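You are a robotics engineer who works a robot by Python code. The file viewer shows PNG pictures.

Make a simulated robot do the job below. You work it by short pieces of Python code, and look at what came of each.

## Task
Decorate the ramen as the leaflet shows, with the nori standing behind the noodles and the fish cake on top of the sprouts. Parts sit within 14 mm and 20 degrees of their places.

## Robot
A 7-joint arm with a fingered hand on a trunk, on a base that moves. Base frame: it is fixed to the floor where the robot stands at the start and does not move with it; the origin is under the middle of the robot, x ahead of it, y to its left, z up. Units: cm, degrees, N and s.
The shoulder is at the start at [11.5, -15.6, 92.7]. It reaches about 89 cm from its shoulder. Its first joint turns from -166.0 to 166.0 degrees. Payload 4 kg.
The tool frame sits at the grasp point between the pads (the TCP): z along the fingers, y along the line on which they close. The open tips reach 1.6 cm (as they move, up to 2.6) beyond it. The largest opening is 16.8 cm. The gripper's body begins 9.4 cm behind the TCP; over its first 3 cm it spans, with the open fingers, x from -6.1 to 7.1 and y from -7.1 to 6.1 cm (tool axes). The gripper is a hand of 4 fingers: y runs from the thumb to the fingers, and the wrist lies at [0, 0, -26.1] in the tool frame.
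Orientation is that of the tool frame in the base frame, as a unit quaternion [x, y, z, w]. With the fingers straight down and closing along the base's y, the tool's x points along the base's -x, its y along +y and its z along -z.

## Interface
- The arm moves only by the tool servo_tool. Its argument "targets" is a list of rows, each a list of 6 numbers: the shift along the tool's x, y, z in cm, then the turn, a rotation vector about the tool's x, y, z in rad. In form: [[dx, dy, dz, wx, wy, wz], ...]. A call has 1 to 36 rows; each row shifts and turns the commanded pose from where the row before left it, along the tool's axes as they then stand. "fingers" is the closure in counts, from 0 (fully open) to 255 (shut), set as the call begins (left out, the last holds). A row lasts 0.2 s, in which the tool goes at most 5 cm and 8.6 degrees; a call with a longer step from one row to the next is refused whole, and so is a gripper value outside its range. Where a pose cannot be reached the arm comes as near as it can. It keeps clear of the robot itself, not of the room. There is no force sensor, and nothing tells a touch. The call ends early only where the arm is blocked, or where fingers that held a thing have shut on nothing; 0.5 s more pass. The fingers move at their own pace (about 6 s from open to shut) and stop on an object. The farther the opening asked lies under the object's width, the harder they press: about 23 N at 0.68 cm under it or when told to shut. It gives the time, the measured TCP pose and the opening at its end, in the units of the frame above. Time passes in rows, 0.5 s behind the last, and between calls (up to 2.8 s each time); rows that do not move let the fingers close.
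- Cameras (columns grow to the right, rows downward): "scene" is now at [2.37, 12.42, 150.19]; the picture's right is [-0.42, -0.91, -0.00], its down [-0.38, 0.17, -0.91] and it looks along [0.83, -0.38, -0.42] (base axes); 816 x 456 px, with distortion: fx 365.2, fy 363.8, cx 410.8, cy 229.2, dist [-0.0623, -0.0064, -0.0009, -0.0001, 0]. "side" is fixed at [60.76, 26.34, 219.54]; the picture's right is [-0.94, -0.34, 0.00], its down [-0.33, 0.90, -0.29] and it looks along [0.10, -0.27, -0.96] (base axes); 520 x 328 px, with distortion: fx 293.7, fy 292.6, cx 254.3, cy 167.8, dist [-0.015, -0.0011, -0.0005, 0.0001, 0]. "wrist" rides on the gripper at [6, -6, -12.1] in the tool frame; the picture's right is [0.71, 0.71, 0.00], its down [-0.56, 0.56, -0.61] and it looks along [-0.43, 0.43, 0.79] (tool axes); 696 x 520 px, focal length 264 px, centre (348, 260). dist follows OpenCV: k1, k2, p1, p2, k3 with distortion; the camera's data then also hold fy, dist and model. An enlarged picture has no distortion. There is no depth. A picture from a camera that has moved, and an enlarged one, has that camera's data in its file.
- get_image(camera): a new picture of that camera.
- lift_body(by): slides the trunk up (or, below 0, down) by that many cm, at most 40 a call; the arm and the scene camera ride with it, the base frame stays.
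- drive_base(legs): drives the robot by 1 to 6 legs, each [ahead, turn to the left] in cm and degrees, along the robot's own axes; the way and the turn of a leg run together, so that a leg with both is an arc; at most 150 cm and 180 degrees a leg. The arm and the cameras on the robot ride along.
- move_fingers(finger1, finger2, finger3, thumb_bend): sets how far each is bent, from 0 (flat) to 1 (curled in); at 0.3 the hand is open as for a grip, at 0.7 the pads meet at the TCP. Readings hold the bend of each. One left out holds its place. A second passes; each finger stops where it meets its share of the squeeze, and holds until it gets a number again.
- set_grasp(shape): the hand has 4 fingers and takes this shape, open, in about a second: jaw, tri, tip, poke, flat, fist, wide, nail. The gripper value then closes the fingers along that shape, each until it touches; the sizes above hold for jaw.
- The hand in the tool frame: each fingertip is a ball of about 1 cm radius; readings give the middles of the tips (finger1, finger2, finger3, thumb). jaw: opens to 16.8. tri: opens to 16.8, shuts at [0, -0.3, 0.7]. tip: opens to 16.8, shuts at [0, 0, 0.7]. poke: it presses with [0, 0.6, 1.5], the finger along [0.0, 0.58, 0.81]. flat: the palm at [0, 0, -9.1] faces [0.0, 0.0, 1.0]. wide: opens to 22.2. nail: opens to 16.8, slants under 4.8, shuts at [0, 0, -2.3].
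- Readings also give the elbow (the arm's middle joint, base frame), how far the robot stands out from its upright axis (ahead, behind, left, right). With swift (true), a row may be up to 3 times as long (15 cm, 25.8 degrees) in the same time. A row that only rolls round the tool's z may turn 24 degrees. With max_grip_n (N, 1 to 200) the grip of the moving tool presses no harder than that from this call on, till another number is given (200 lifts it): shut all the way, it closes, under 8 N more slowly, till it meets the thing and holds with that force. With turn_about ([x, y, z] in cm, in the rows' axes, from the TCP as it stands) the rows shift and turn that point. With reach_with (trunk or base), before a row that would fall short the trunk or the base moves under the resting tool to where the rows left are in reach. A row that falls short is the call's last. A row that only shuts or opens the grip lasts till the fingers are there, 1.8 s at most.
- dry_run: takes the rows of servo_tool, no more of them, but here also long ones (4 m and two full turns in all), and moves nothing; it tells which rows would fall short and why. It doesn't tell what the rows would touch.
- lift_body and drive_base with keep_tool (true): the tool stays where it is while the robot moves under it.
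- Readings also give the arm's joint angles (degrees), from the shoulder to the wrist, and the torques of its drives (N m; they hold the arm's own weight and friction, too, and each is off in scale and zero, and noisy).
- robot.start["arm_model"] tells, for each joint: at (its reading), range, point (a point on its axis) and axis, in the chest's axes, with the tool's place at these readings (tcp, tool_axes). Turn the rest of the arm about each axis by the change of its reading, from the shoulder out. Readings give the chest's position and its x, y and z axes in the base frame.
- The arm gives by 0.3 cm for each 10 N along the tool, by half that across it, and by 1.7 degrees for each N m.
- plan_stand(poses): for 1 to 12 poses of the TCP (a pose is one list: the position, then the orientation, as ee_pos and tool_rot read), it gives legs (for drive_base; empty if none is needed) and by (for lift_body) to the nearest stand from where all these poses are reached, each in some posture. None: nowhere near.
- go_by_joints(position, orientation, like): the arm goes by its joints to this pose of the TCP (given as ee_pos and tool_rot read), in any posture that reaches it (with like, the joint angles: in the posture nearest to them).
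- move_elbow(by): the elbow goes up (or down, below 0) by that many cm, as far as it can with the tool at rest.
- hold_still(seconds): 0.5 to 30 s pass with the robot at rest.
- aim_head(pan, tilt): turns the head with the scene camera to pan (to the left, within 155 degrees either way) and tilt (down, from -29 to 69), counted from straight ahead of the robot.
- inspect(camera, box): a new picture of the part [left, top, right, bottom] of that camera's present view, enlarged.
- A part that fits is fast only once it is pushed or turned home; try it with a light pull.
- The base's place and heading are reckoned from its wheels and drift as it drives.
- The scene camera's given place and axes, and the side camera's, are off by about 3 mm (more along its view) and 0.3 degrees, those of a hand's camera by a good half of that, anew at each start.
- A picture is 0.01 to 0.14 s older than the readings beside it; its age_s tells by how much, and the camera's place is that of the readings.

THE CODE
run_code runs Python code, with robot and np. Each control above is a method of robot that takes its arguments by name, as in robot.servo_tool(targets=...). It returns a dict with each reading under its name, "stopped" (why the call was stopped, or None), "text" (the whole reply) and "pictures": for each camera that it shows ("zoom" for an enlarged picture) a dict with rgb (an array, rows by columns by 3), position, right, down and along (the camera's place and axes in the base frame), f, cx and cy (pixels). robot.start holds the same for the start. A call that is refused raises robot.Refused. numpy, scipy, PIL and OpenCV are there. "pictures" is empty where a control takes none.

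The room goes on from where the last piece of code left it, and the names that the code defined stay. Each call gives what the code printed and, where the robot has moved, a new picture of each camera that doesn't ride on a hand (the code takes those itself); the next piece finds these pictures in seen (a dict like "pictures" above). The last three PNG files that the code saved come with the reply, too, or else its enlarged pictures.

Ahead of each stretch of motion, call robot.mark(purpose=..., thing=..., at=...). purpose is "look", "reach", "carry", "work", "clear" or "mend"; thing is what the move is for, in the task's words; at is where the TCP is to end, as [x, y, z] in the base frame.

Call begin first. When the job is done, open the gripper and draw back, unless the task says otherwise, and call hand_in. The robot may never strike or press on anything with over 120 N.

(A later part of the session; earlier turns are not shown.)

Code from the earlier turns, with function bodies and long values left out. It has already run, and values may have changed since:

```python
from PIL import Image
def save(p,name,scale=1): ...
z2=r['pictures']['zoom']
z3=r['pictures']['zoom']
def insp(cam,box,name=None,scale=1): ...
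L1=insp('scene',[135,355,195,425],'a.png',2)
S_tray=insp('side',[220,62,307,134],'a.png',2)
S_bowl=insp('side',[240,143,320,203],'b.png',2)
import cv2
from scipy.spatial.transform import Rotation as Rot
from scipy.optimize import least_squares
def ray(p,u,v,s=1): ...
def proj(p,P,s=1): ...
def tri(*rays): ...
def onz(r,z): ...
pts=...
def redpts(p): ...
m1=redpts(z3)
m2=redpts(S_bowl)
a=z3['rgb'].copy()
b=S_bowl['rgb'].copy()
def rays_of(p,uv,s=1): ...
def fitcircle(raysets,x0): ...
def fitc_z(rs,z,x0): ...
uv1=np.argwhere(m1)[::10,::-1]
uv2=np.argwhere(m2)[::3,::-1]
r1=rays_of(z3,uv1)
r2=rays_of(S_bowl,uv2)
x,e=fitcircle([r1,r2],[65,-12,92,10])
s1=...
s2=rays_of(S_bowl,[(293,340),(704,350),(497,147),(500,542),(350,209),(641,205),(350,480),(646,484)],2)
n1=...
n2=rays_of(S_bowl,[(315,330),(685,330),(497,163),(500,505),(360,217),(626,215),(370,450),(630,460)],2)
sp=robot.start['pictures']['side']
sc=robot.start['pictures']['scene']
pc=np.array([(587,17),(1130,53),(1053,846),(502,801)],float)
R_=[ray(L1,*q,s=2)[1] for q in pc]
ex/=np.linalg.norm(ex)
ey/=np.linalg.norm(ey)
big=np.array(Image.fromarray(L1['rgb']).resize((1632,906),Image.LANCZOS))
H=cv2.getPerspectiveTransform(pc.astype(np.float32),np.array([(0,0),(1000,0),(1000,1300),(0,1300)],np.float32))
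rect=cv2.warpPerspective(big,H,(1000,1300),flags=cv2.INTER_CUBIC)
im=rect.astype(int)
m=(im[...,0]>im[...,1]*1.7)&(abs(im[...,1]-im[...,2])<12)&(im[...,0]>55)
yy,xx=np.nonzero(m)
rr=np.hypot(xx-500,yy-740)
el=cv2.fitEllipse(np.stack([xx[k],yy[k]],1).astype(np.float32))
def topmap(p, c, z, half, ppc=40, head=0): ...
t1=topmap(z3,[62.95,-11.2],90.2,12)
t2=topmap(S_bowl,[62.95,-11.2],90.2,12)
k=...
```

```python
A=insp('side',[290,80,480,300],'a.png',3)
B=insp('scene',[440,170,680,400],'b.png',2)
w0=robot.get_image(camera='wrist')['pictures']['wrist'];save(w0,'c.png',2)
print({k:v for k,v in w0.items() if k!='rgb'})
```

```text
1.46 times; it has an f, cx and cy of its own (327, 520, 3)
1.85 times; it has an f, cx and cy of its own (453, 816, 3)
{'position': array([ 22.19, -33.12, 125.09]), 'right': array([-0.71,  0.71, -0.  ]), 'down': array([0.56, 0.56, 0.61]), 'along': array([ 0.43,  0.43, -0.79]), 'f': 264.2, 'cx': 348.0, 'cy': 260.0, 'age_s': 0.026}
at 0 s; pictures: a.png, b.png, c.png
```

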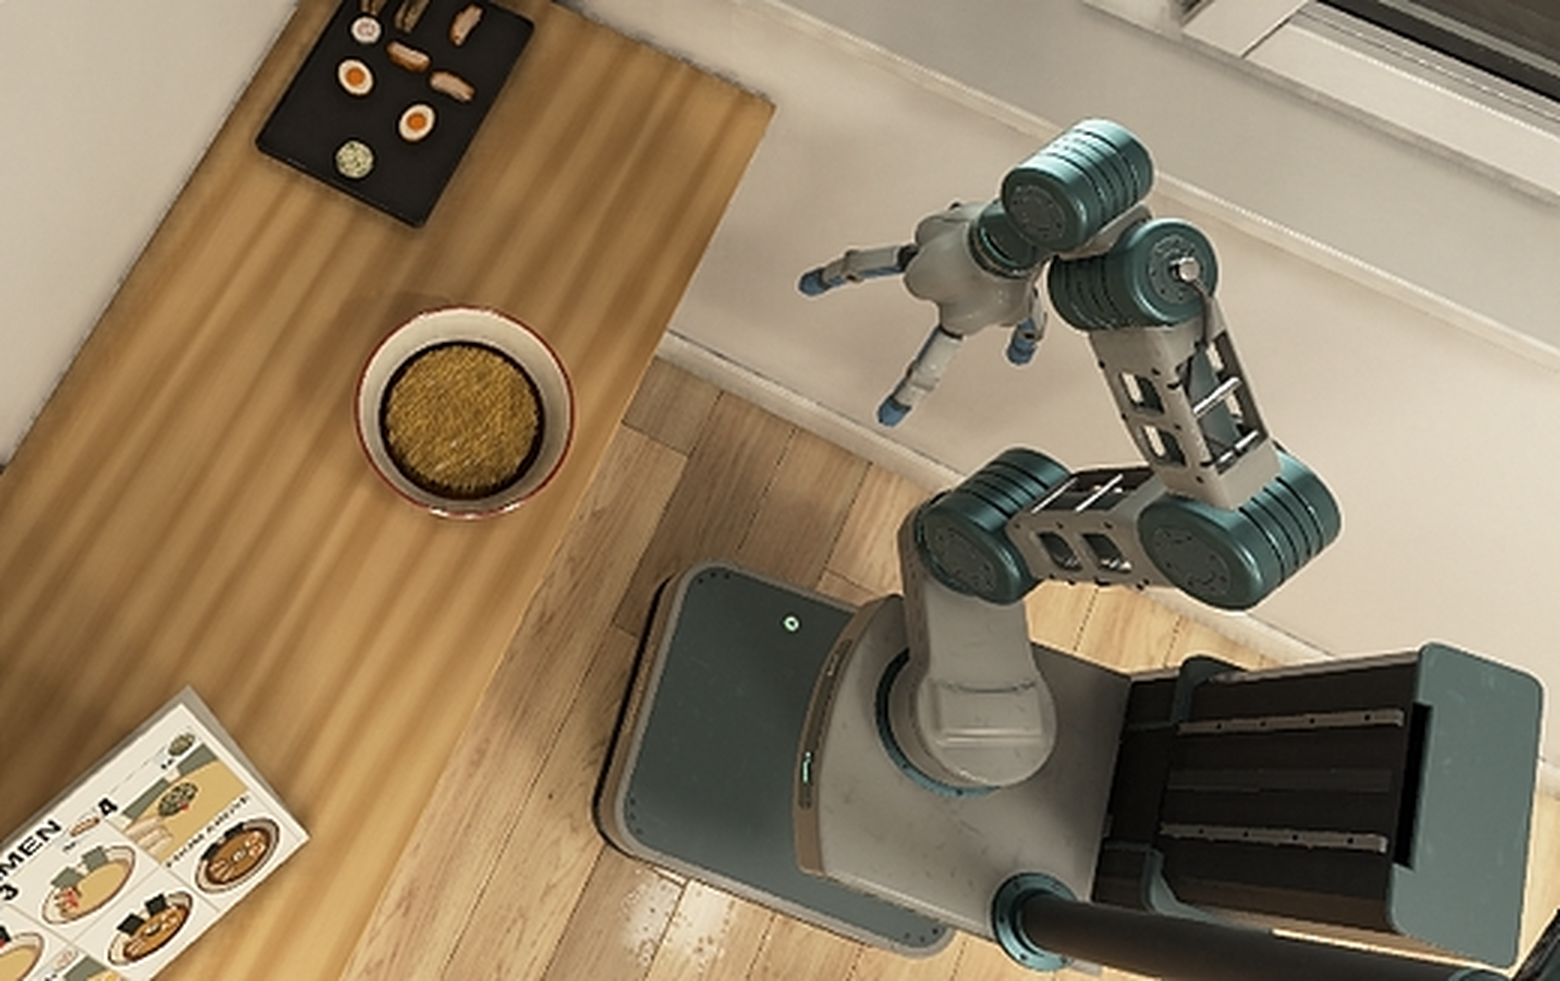

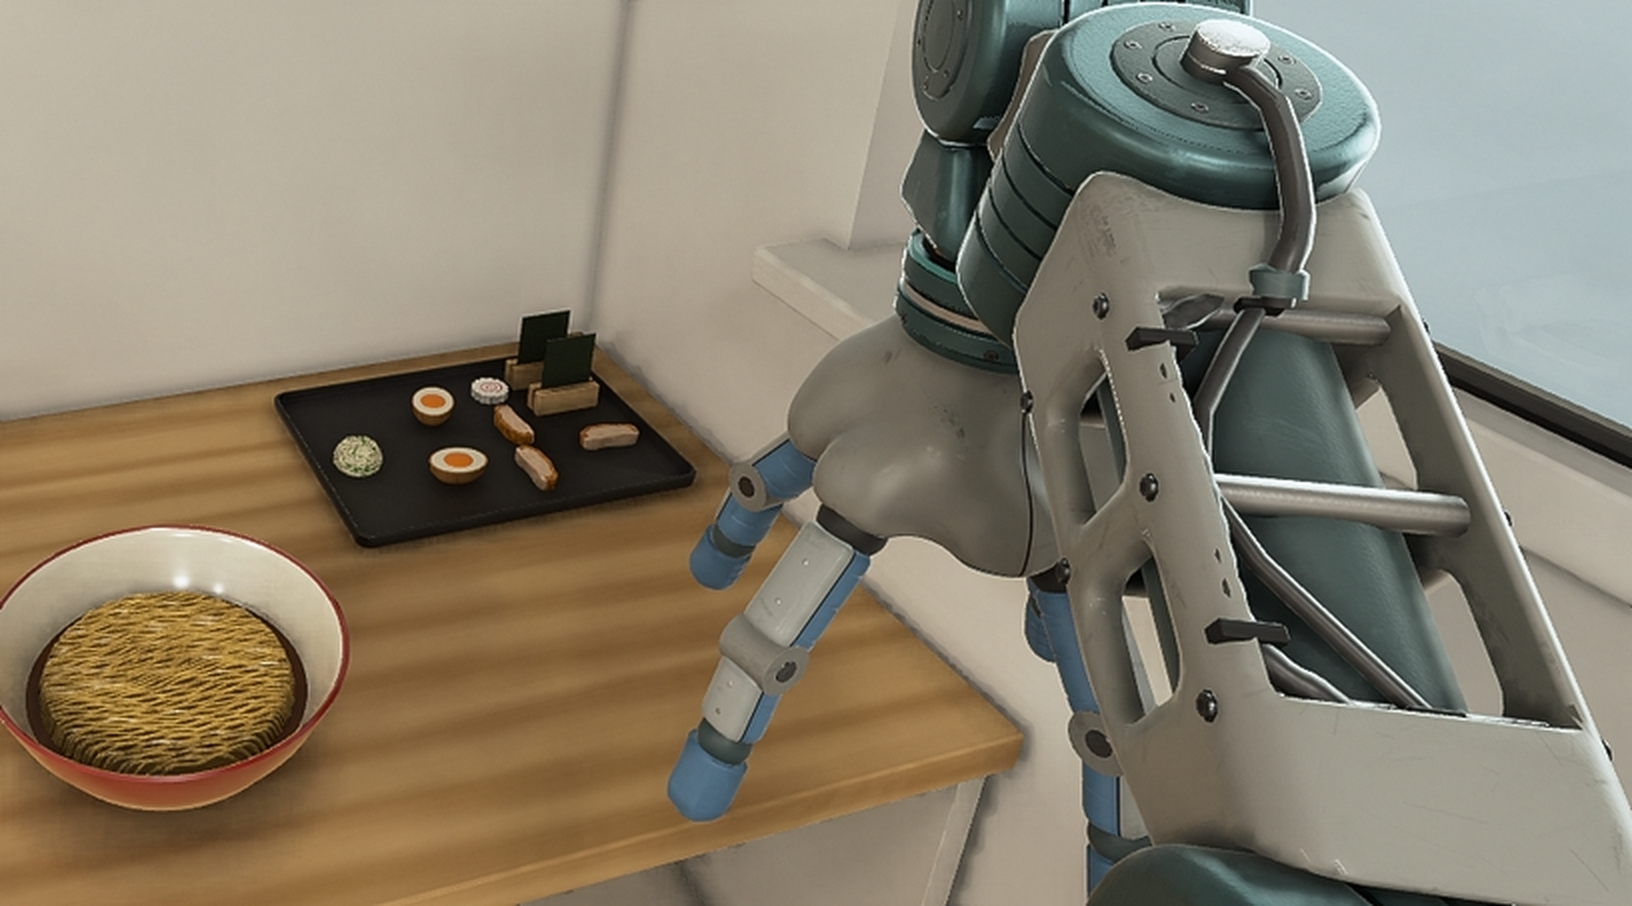

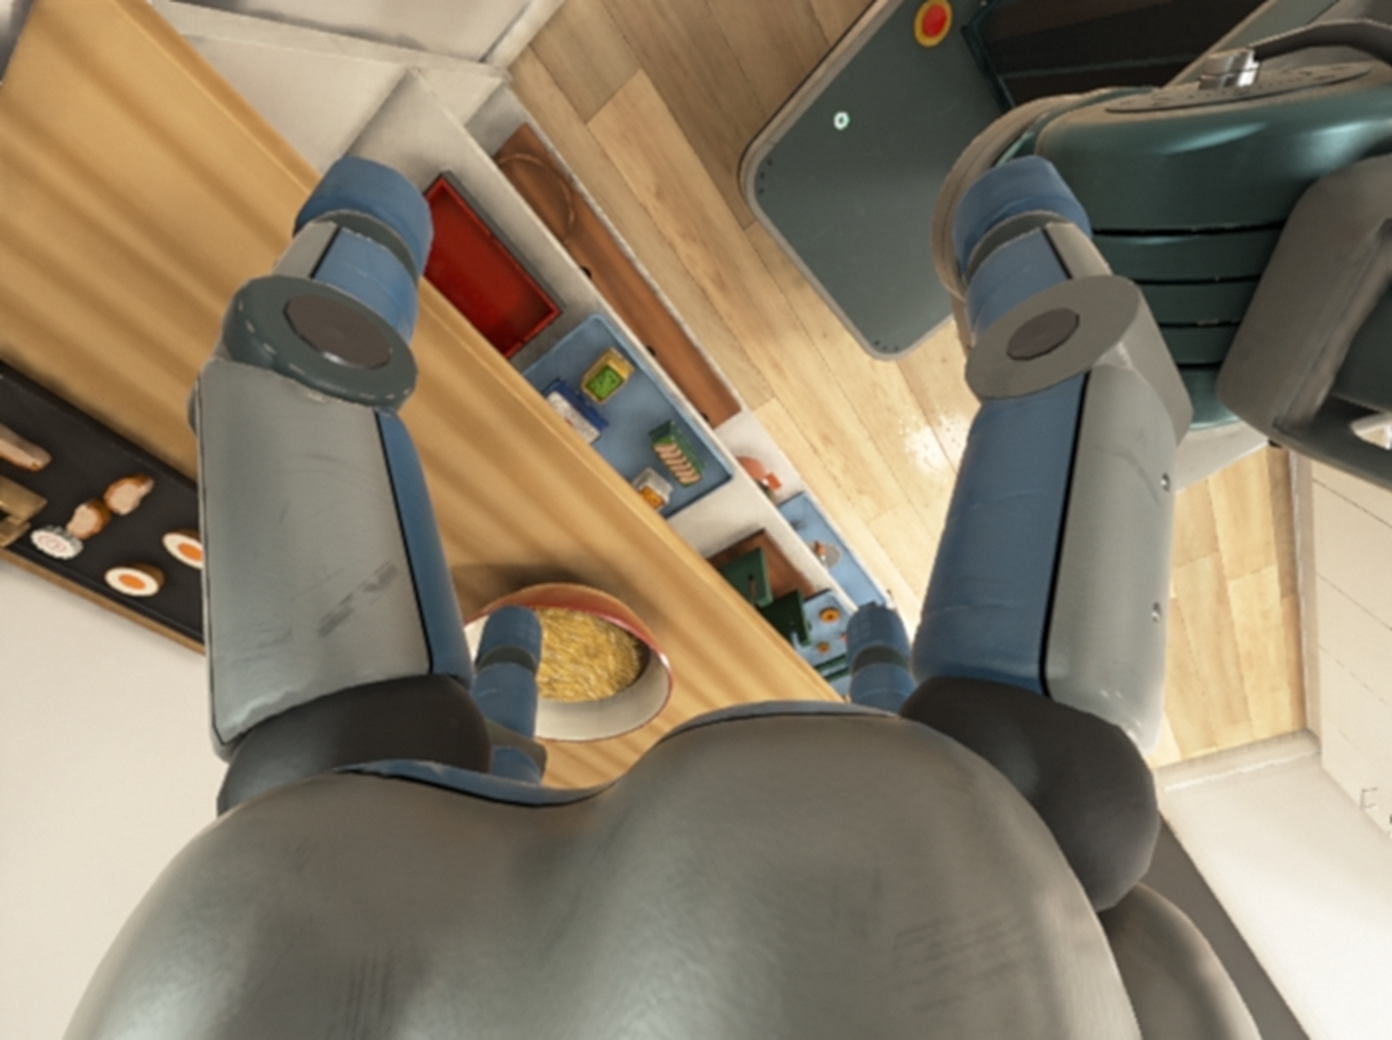

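```python
psi=np.radians(-8.5); FW=np.array([np.cos(psi),np.sin(psi),0]); LF=np.array([-np.sin(psi),np.cos(psi),0]); UP=np.array([0,0,1.])
def T(P): P=np.asarray(P); return np.stack([P@FW,P@LF,P@UP],-1)
def fromT(t): return t[0]*FW+t[1]*LF+t[2]*UP
C=insp('side',[215,0,365,110],'a.png',3)
D=insp('scene',[510,290,580,395],'b.png',2)
for z in (15,20,25):
    print(z,[onz(ray(A,*q,s=3),z) for q in [(665,580),(592,805),(720,562),(920,955)]])
print('base corner',tri(ray(A,791,624,3),ray(w0,841,120,2)))
for z in (70,75,80,85): print(z,[onz(ray(A,*q,s=3),z) for q in [(800,760),(795,860),(850,615)]])
print('table edge',[T(onz(ray(A,*q,s=3),84.3)) for q in [(775,106),(660,345),(500,660),(342,978),(555,2),(300,0),(0,470)]])
```

```text
2.94 times; it has an f, cx and cy of its own (327, 520, 3)
4.10 times; it has an f, cx and cy of its own (453, 816, 3)
15 [array([ 25.55, -19.06,  15.  ]), array([26.44, 17.45, 15.  ]), array([ 18.12, -24.83,  15.  ]), array([-24.78,  21.  ,  15.  ])]
20 [array([ 26.41, -17.95,  20.  ]), array([27.28, 17.67, 20.  ]), array([ 19.16, -23.58,  20.  ]), array([-22.69,  21.13,  20.  ])]
25 [array([ 27.27, -16.84,  25.  ]), array([28.12, 17.89, 25.  ]), array([ 20.21, -22.32,  25.  ]), array([-20.6 ,  21.26,  25.  ])]
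base corner (array([  7.73, -16.93,  25.1 ]), array([0.06, 0.06]))
70 [array([15.29,  7.31, 70.  ]), array([13.18, 17.71, 70.  ]), array([ 13.9 , -10.28,  70.  ])]
75 [array([16.81,  7.95, 75.  ]), array([14.77, 18.  , 75.  ]), array([15.47, -9.05, 75.  ])]
80 [array([18.33,  8.59, 80.  ]), array([16.36, 18.29, 80.  ]), array([17.03, -7.83, 80.  ])]
85 [array([19.85,  9.22, 85.  ]), array([17.95, 18.58, 85.  ]), array([18.6, -6.6, 85. ])]
table edge [array([ 49.52, -54.99,  84.3 ]), array([ 48.97, -21.55,  84.3 ]), array([49.1 , 17.55, 84.3 ]), array([48.91, 51.71, 84.3 ]), array([ 78.37, -55.26,  84.3 ]), array([105.5 , -40.81,  84.3 ]), array([105.36,  25.32,  84.3 ])]
at 0 s; pictures: a.png, b.png
```

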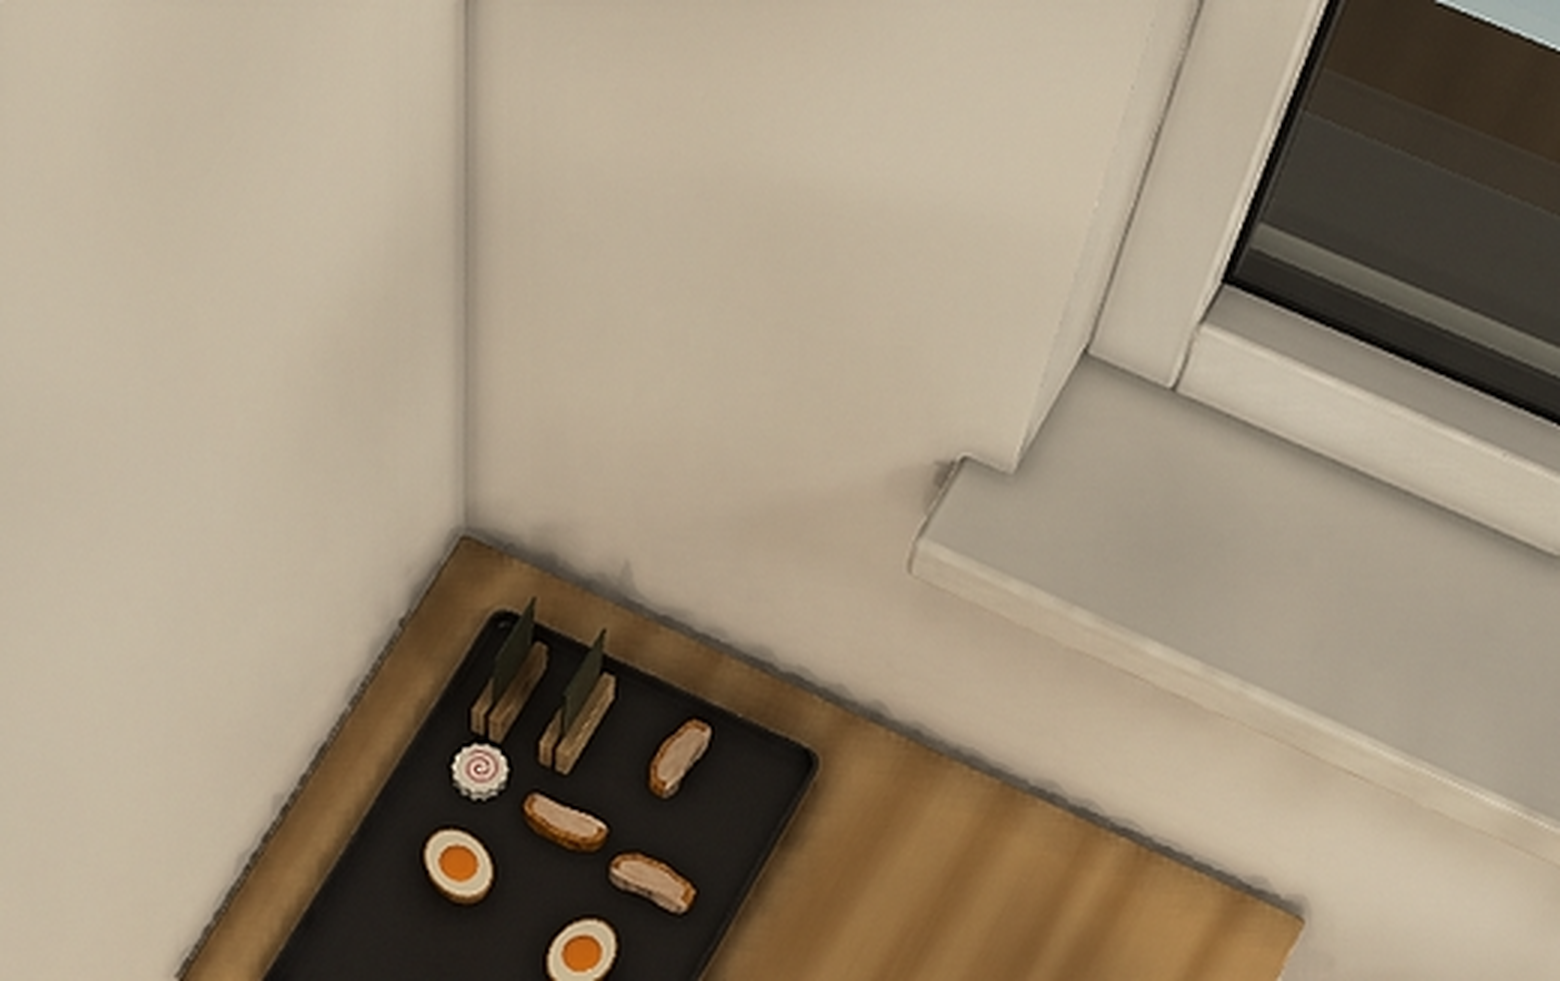

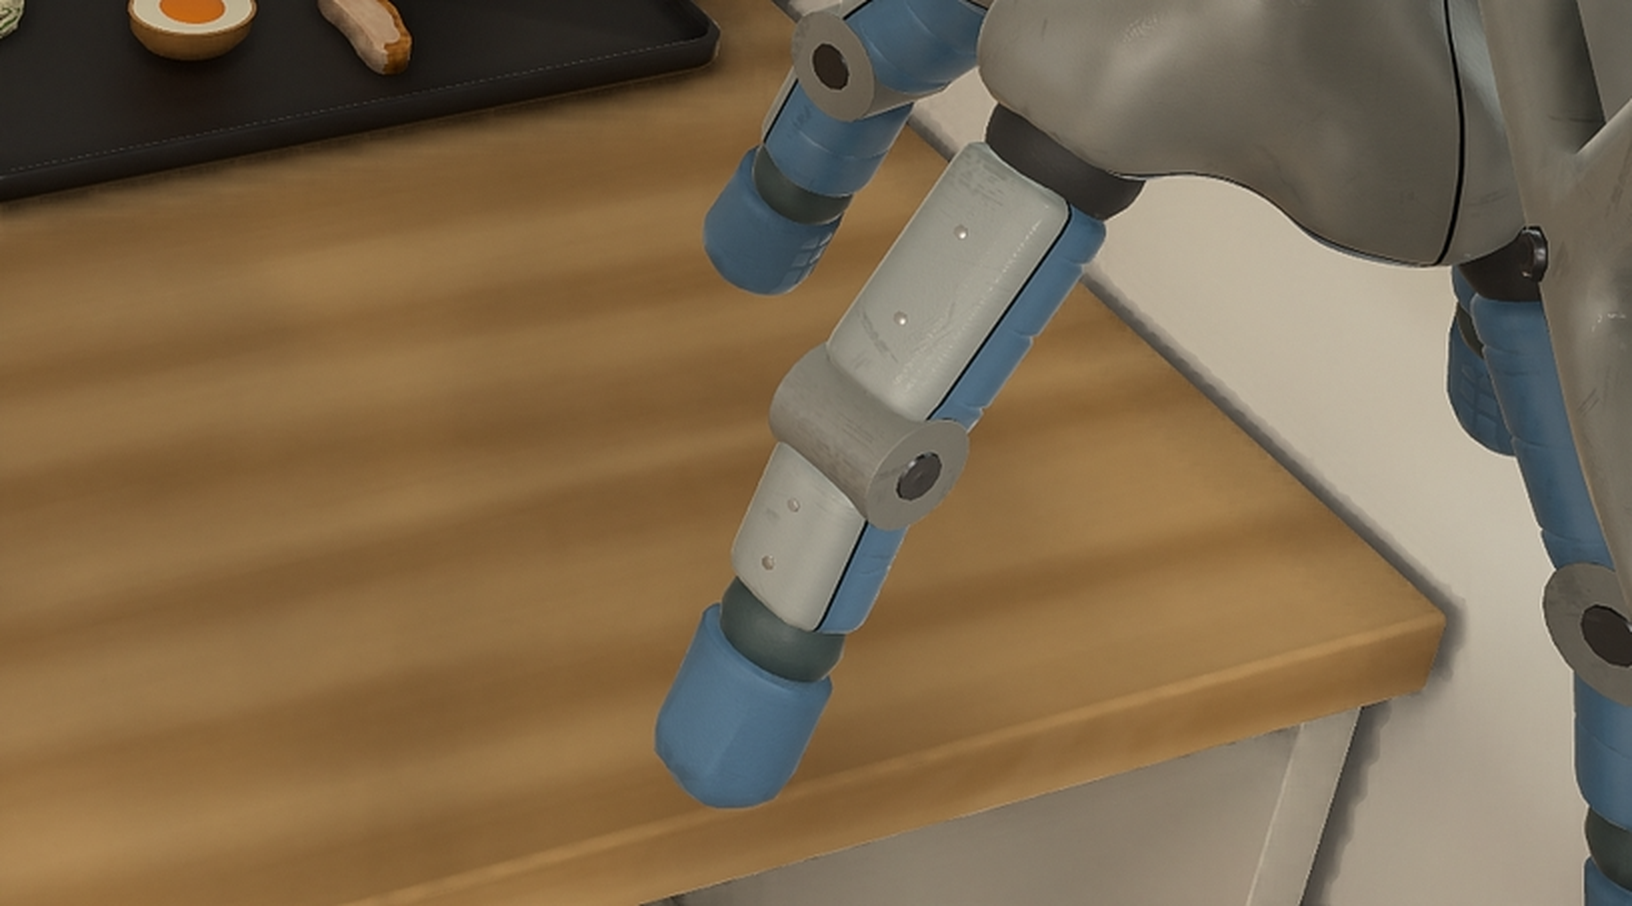

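```python
P,e=tri(ray(C,920,540,3),ray(B,755,252,2));print('sill corner',T(P),e)
P,e=tri(ray(C,1012,470,3),ray(B,847,247,2));print('wall at sill',T(P),e)
P,e=tri(ray(C,465,535,3),ray(B,583,333,2));print('table corner',T(P),e)
P,e=tri(ray(C,1303,920,3),ray(D,1443,615,2));print('table FR corner',T(P),e)
# wall corner: 2D intersection
def x2(r1,r2):
    A_=np.array([r1[1][:2],-r2[1][:2]]).T;t=np.linalg.solve(A_,r2[0][:2]-r1[0][:2]);return r1[0]+t[0]*r1[1]
print('wall corner',T(x2(ray(C,466,300,3),ray(B,608,160,2))))
for k,(a,b) in pts.items():
    print(k,T(tri(ray(z2,*a),ray(S_tray,*b,s=2))[0]))
print('bowl',T([62.95,-11.25,90.2]))
ctr=fromT([88.5,-36,0])
def grid(img,c,half,ppc=40,step=2):
    img=img.copy();n=img.shape[0];t=T(np.array([c[0],c[1],0]))
    for f in range(int(t[0]-half),int(t[0]+half)+1):
        if f%step: continue
        v=int(round(n/2-(f-t[0])*ppc));cv2.line(img,(0,v),(12,v),(0,255,255),1);cv2.putText(img,str(f),(14,v+4),0,0.45,(0,255,255),1)
        for l in range(int(t[1]-half),int(t[1]+half)+1):
            if l%step: continue
            u=int(round(n/2-(l-t[1])*ppc));cv2.drawMarker(img,(u,v),(0,255,255),cv2.MARKER_CROSS,5)
            cv2.putText(img,str(l),(u-12,14),0,0.45,(0,255,255),1)
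    return img
t1=grid(topmap(z2,ctr,86.0,16,30,-8.5),ctr,16,30);t2=grid(topmap(S_tray,ctr,86.0,16,30,-8.5),ctr,16,30)
Image.fromarray(np.hstack([t1,t2])).save('a.png')
E=insp('scene',[455,245,525,305],'b.png',2)
```

```text
sill corner [ 76.44 -50.31 107.08] [0.34 0.34]
wall at sill [ 73.97 -56.06 107.76] [0.16 0.16]
table corner [105.25 -54.97  84.11] [0.15 0.15]
table FR corner [ 49.46 -55.15  84.12] [0.14 0.14]
wall corner [105.21 -55.2  103.87]
fish [ 96.09 -40.12  85.68]
eggA [ 93.94 -33.45  86.6 ]
eggB [ 84.94 -31.68  86.65]
spr [ 89.1  -24.46  86.21]
n1L [ 96.93 -43.26  92.03]
n1R [ 96.73 -47.85  92.09]
n2L [ 92.32 -43.16  92.08]
n2R [ 92.27 -47.9   92.09]
trayFL [ 78.89 -21.26  85.18]
trayFR [ 78.88 -50.08  85.91]
trayBL [100.1  -20.9   85.57]
rack2R [ 91.61 -48.43  87.14]
rack2L [ 91.59 -42.48  87.12]
rack2Lb [ 91.6  -42.58  84.9 ]
bowl [63.92 -1.82 90.2 ]
7.43 times; it has an f, cx and cy of its own (453, 816, 3)
at 0 s; pictures: a.png, b.png
```

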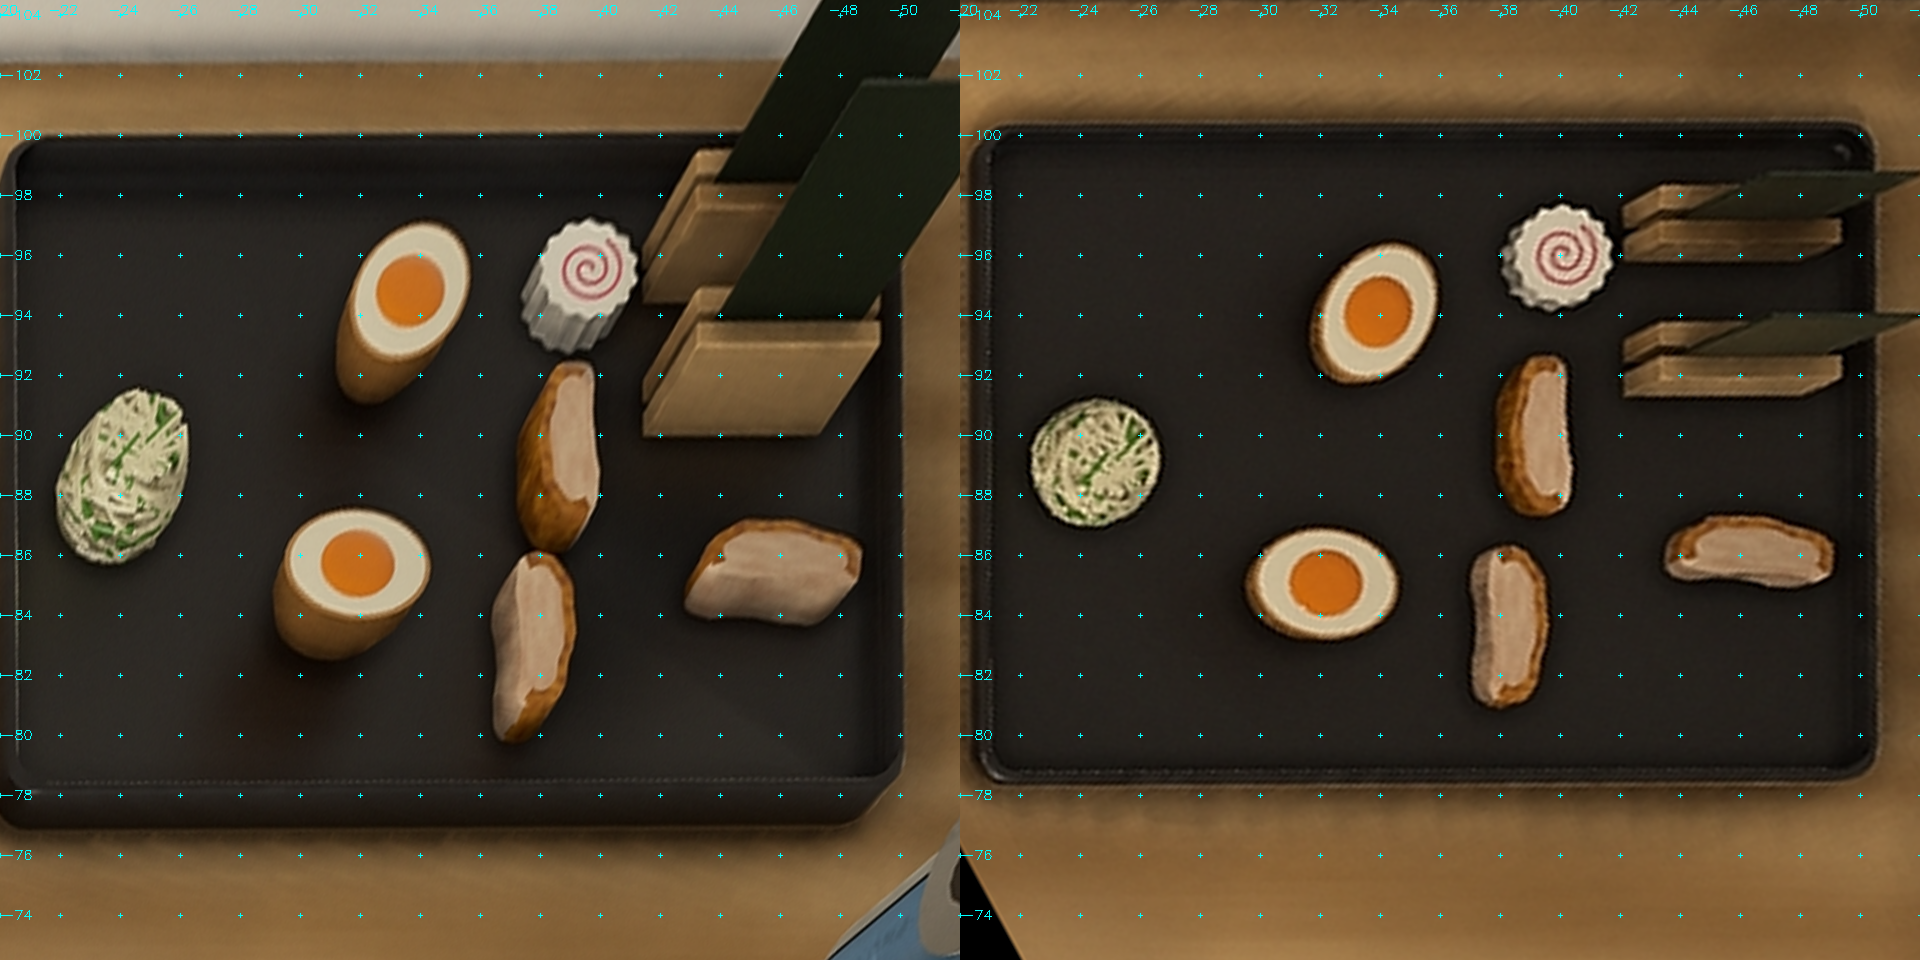

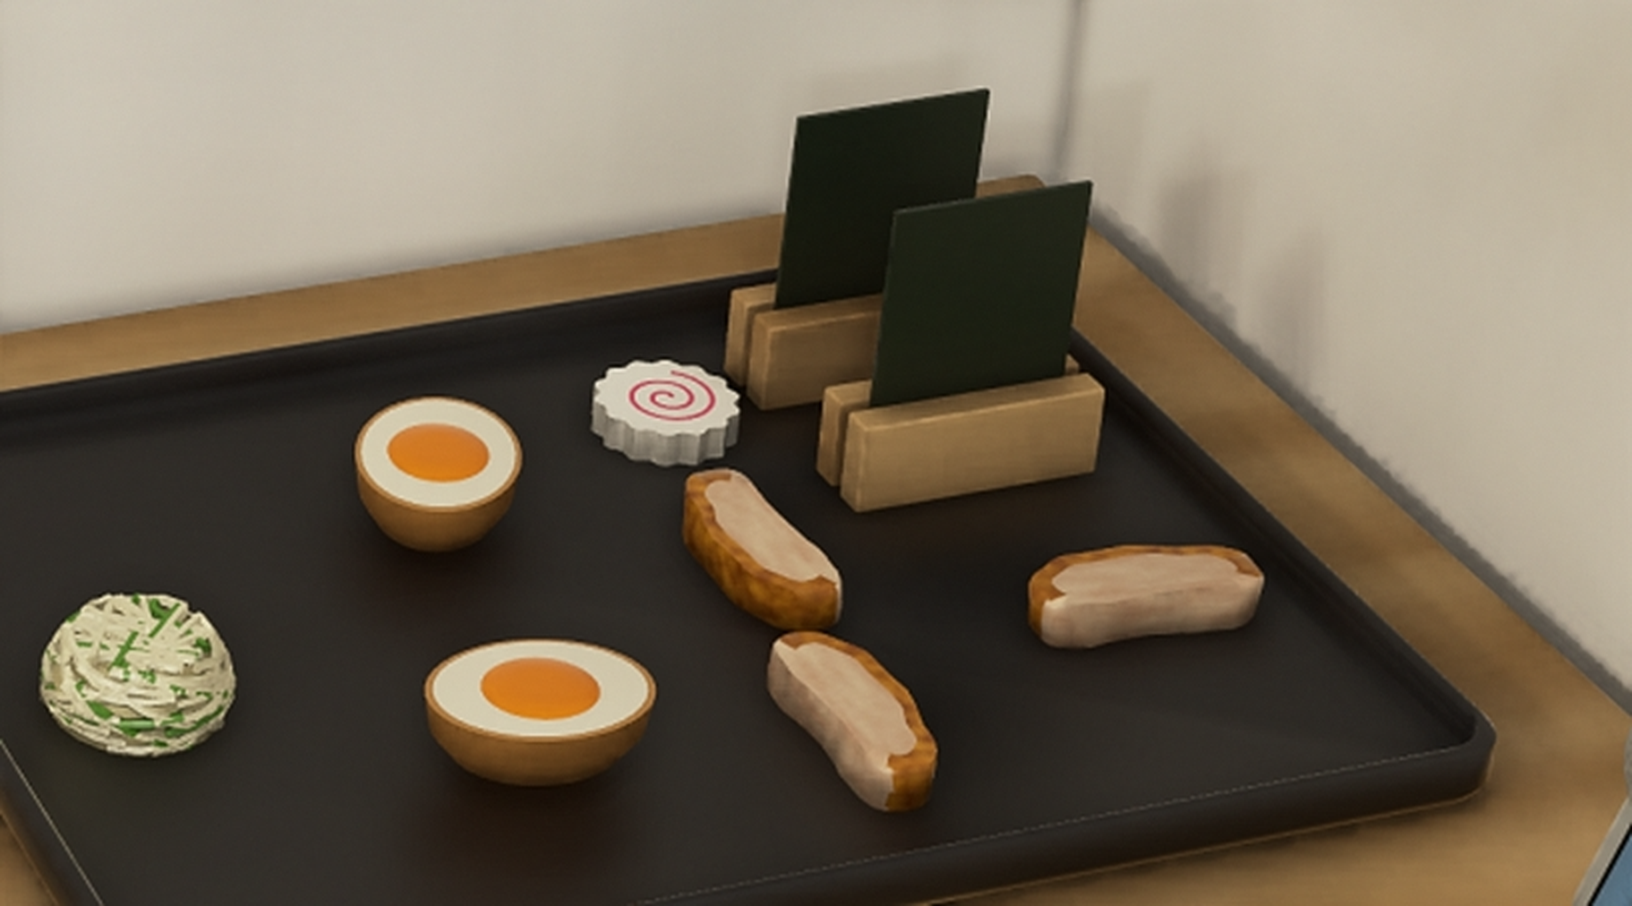

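```python
AM=robot.start['arm_model']
q0=np.array(AM['at']);QR=np.array(AM['range']);PT=np.array(AM['point']);AX=np.array(AM['axis']);AX/=np.linalg.norm(AX,axis=1)[:,None]
def fk(q,allp=False):
    R=np.eye(3);t=np.zeros(3);ps=[]
    for i in range(7):
        ps.append(R@PT[i]+t)
        Ri=Rot.from_rotvec(AX[i]*np.radians(q[i]-q0[i])).as_matrix()
        t=R@(PT[i]-Ri@PT[i])+t;R=R@Ri
    p=R@np.array(AM['tcp'])+t;Rt=R@np.array(AM['tool_axes']).T
    return (p,Rt,np.array(ps)) if allp else (p,Rt)
RT=np.stack([FW,LF,UP],1)   # table->base
def ori(yaw,tx=0,ty=0):
    """tool rotation in table axes: y heading = yaw; tx>0 leans the wrist toward +y; ty>0 leans wrist toward +x"""
    R0=np.array([[0,1,0],[1,0,0],[0,0,-1.]]).T
    return Rot.from_euler('z',yaw,degrees=True).as_matrix()@R0@Rot.from_euler('x',tx,degrees=True).as_matrix()@Rot.from_euler('y',-ty,degrees=True).as_matrix()
print(ori(0,30,0)@[0,0,-1],ori(0,0,30)@[0,0,-1])
def pose7(t,R): return list(map(float,fromT(t)))+list(map(float,Rot.from_matrix(RT@R).as_quat()))
poses={'n1':((96.8,-45.5,91.5),ori(0)),'n2':((92.3,-45.5,91.5),ori(0)),'pA':((86.2,-46,86.4),ori(0)),'pB':((90,-39,86.4),ori(90)),'pC':((83.7,-38.3,86.4),ori(-90)),
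'eA':((93.9,-33.4,86.6),ori(60)),'fish':((96.1,-40.1,86.3),ori(0)),'nL':((74.3,2,95),ori(20,30)),'nR':((74.3,-5.6,95),ori(-20,30)),'p3':((60.8,2.8,92),ori(24)),'e2':((60.3,-5.7,92),ori(-45))}
r=robot.plan_stand(poses=[pose7(*v) for v in poses.values()]);print(r['text'])
r=robot.plan_stand(poses=[pose7(*poses['n1'])]);print(r['text'])
r=robot.plan_stand(poses=[pose7(*v) for k,v in poses.items() if k not in('n1','fish')]);print(r['text'])
F=insp('scene',[320,370,630,456],'a.png',2)
G=insp('wrist',[130,0,470,260],'b.png',2)
```

```text
[0.5  0.   0.87] [0.   0.5  0.87]
legs: None
by: None
legs: None
by: None
legs: None
by: None
2.50 times; it has an f, cx and cy of its own (453, 816, 3)
2.00 times; it has an f, cx and cy of its own (520, 696, 3)
at 0 s; pictures: scene, side, a.png, b.png
```

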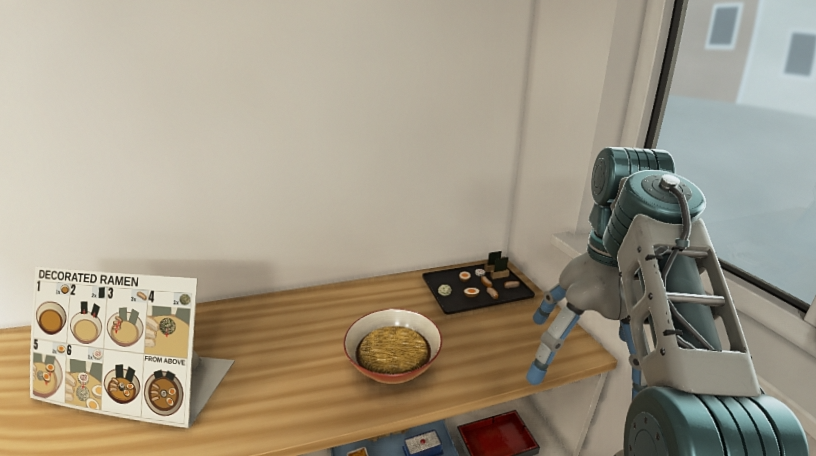

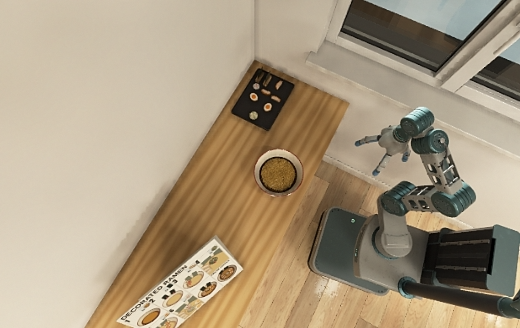

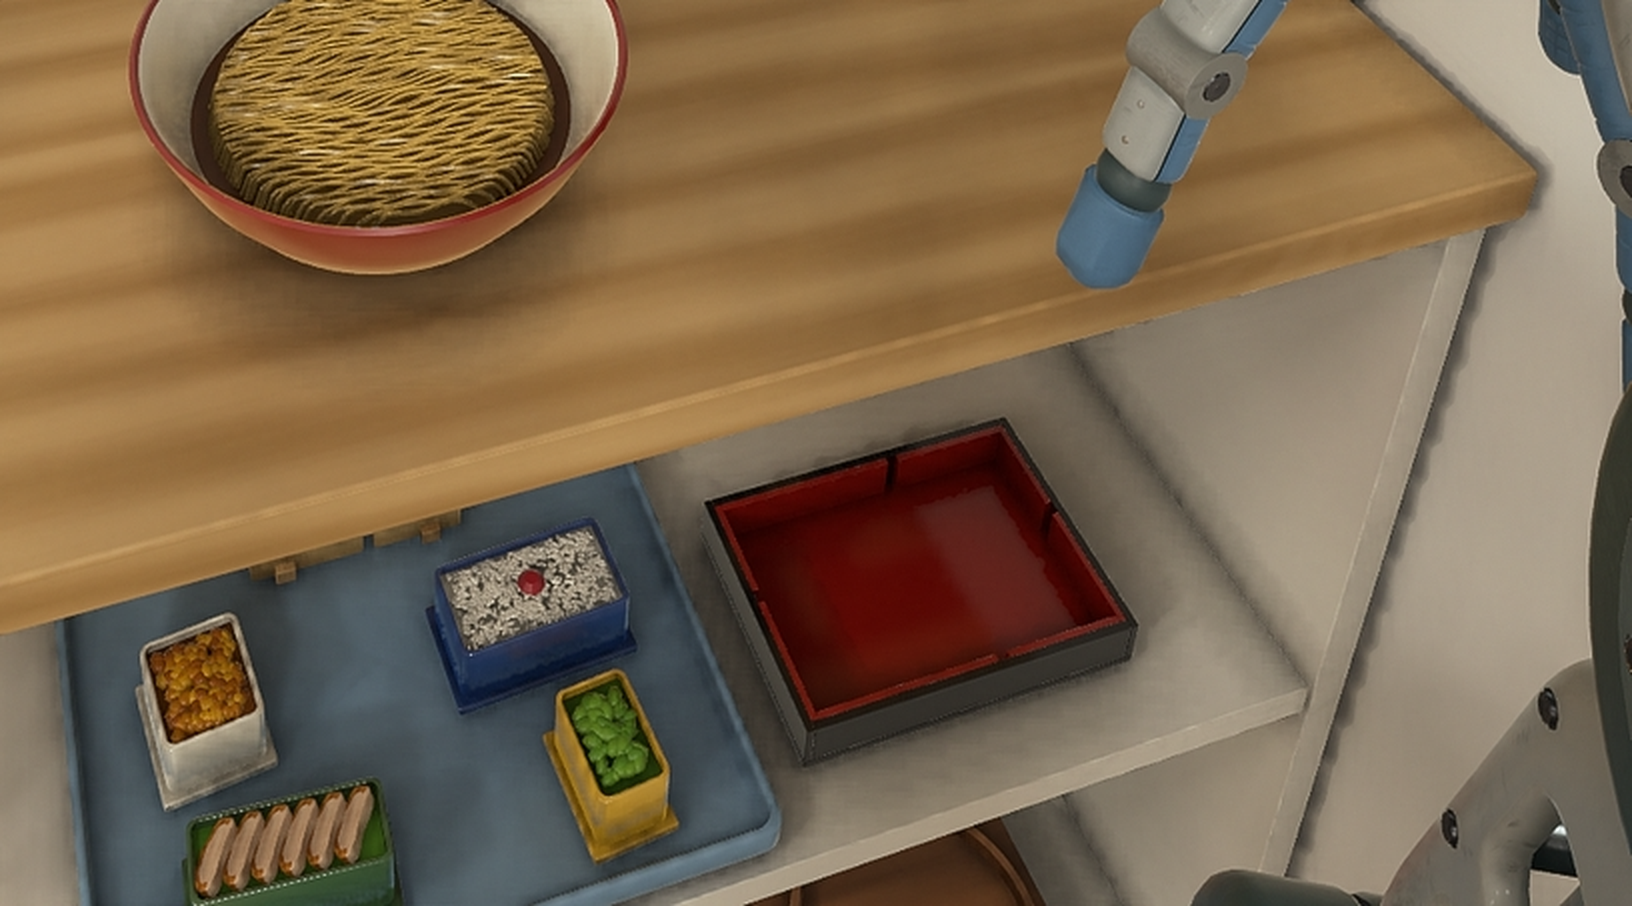

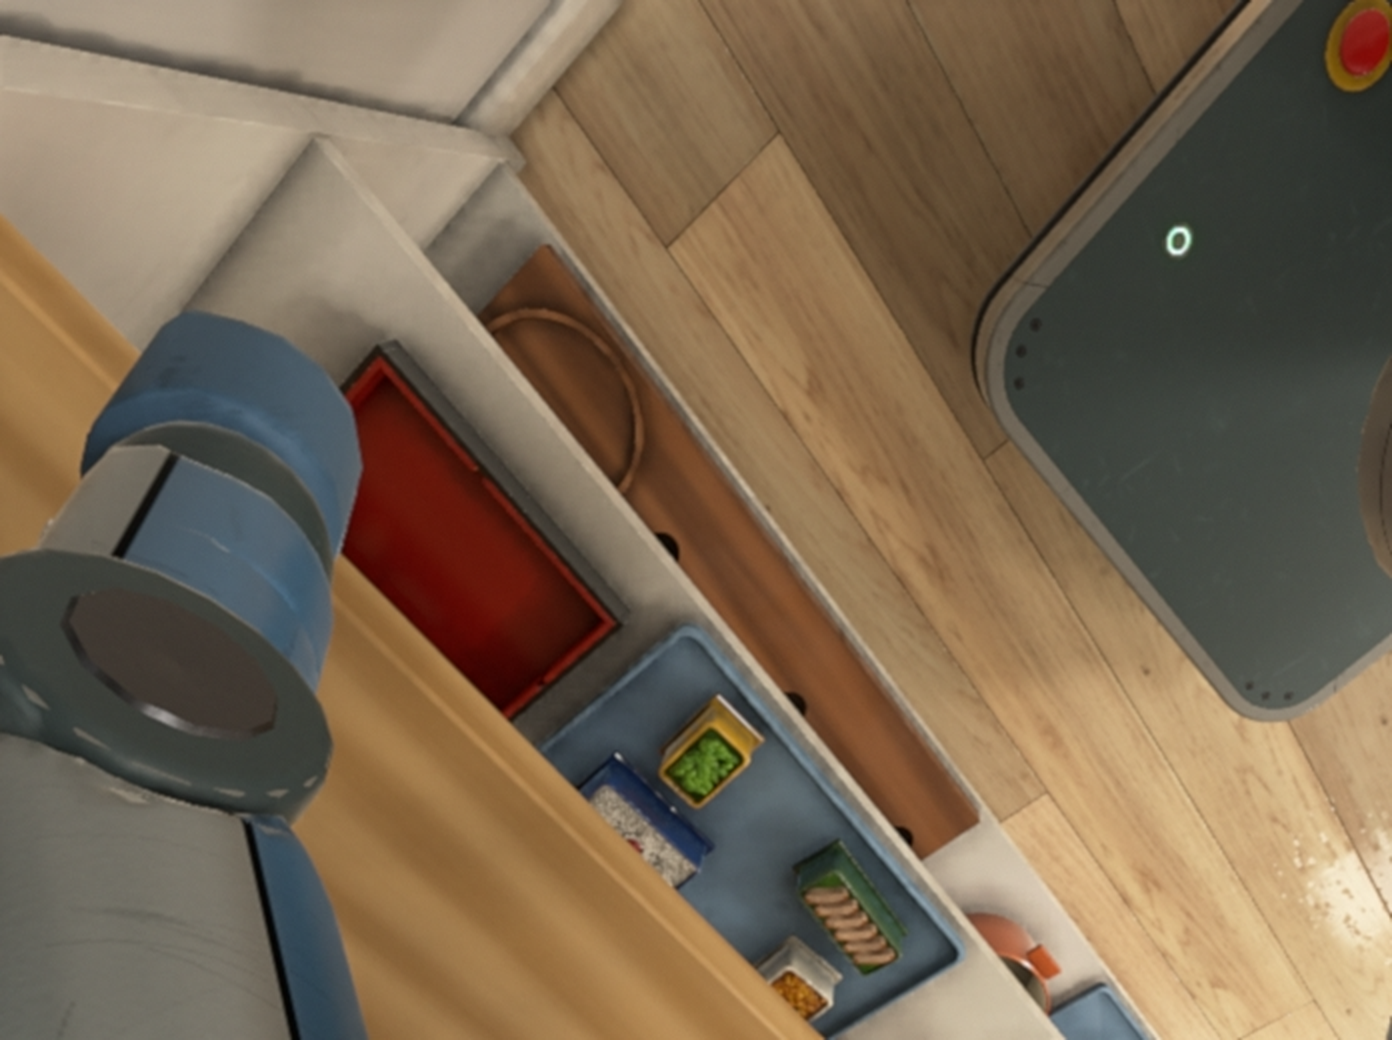

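```python
P,e=tri(ray(F,1305,689,2),ray(G,320,139,2));print('shelf corner',T(P),e)
print('shelf foot',T(onz(ray(G,522,163,2),0)), 'skirting',T(onz(ray(G,560,85,2),0)))
for z in (20,25):
  print(z,[onz(ray(G,*q,2),z)[:2] for q in [(1240,0),(1100,160),(1000,280),(975,350),(990,420),(1120,580),(1235,712),(1290,720),(1390,640)]])
print([onz(ray(A,*q,s=3),23)[:2] for q in [(850,600),(740,567),(700,563),(660,590),(625,700),(592,800),(610,845),(750,895),(915,955),(950,935)]])
def ik(p,R,qi,w=1e-3):
    def f(q):
        a,Ra=fk(q);return np.r_[a-p,30*Rot.from_matrix(R.T@Ra).as_rotvec(),w*(q-qi)]
    s=least_squares(f,np.clip(qi,QR[:,0]+3,QR[:,1]-3),bounds=(QR[:,0]+2,QR[:,1]-2))
    return s.x,np.linalg.norm(s.fun[:6])
def tochest(t,R,stand,cz=110.6):
    Rb=Rot.from_euler('z',stand[2],degrees=True).as_matrix()
    return Rb.T@(np.array(t)-[stand[0],stand[1],cz]),Rb.T@R
print(fk([0,0,80,2,0,90,0],True))
for k,(t,R) in poses.items():
    for ty in (0,):
        q,e=ik(*tochest(t,R,(22,-24,0)),np.array([10,0,50,60,0,70,0.]));print(k,q,round(e,2))
for k,v in {'n1 ty20':((96.8,-45.5,91.5),ori(0,0,20)),'n1 tx-10':((96.8,-45.5,91.5),ori(0,-10,20)),'n1 tx-20':((96.8,-45.5,91.5),ori(0,-20,20)),'n1 tx-30':((96.8,-45.5,91.5),ori(0,-30,20)),'pA':poses['pA'],'pB':poses['pB'],'pC':poses['pC'],'eA':poses['eA'],'spr':((89.1,-24.4,86.4),ori(0))}.items():
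    print(k,robot.plan_stand(poses=[pose7(*v)])['text'])
```

```text
shelf corner [ 51.43 -52.44  43.46] [0.15 0.15]
shelf foot [ 51.37 -52.61  -0.  ] skirting [ 44.63 -54.21   0.  ]
20 [array([ -4.22, -24.18]), array([  8.28, -24.26]), array([ 18.61, -24.05]), array([ 23.23, -21.95]), array([ 25.72, -17.26]), array([25.78,  1.19]), array([25.27, 19.59]), array([21.78, 24.25]), array([10.58, 24.17])]
25 [array([ -2.96, -24.6 ]), array([  8.95, -24.68]), array([ 18.78, -24.48]), array([ 23.18, -22.48]), array([ 25.56, -18.01]), array([25.61, -0.44]), array([25.12, 17.08]), array([21.8 , 21.52]), array([11.13, 21.44])]
[array([ -0.29, -23.99]), array([ 16.71, -23.13]), array([ 22.62, -21.63]), array([ 27.22, -15.56]), array([27.54,  1.91]), array([27.99, 17.14]), array([23.74, 22.16]), array([ 3.07, 21.76]), array([-20.77,  21.45]), array([-24.83,  17.19])]
(array([ 80.53,   0.  , -17.25]), array([[ 0.  ,  0.99,  0.14],
       [ 1.  , -0.  , -0.  ],
       [-0.  ,  0.14, -0.99]]), array([[  6.  ,   0.  , -15.97],
       [ 22.6 ,   0.  ,  -7.97],
       [ 22.6 ,   0.  ,   0.01],
       [ 49.04,   0.01,   1.03],
       [ 69.49,   0.  ,   7.53],
       [ 76.9 ,   0.01,   8.57],
       [ 77.88,   0.01,   1.64]]))
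n1 [ 17.36  -0.    74.98  15.01  -0.02  89.45 -17.35] 0.45
n2 [ 17.67   1.09  52.55  56.85  -0.03  70.59 -18.75] 0.0
pA [ 19.2    2.07  43.75  83.76  -0.02  52.48 -21.26] 0.0
pB [ 27.03 -18.05  48.31  75.37  -0.02  56.32 -98.97] 0.0
pC [-2.66 23.74 36.8  96.39 -0.02 46.82 68.92] 0.0
eA [ 17.09 -11.92  54.01  64.34  -0.02  61.65 -65.16] 0.0
fish [ 13.51  -0.27  64.49  45.24  -0.03  70.27 -13.23] 0.0
nL [-40.13  13.6   50.17  61.57  22.01  98.73 -16.14] 0.0
nR [-11.61   7.19  46.56  73.89 -77.34  77.76  98.51] 0.01
p3 [-12.18 -42.36   5.83 130.55  -0.02  43.62  30.55] 0.0
e2 [ -9.64 -34.56  -6.69 145.    -0.02  41.69  89.2 ] 0.0
n1 ty20 legs: None
by: None
n1 tx-10 legs: None
by: None
n1 tx-20 legs: None
by: None
n1 tx-30 legs: [[0.0, -56.3], [27.04, 0.0], [0.0, 56.3]]
by: 0.0
pA legs: [[0.0, -56.3], [27.04, 0.0], [0.0, 56.3]]
by: 0.0
pB legs: None
by: None
pC legs: [[0.0, -56.3], [27.04, 0.0], [0.0, 56.3]]
by: 0.0
eA legs: None
by: None
spr legs: [[0.0, -56.3], [27.04, 0.0], [0.0, 116.3]]
by: 0.0
at 0 s; pictures: scene, side
```

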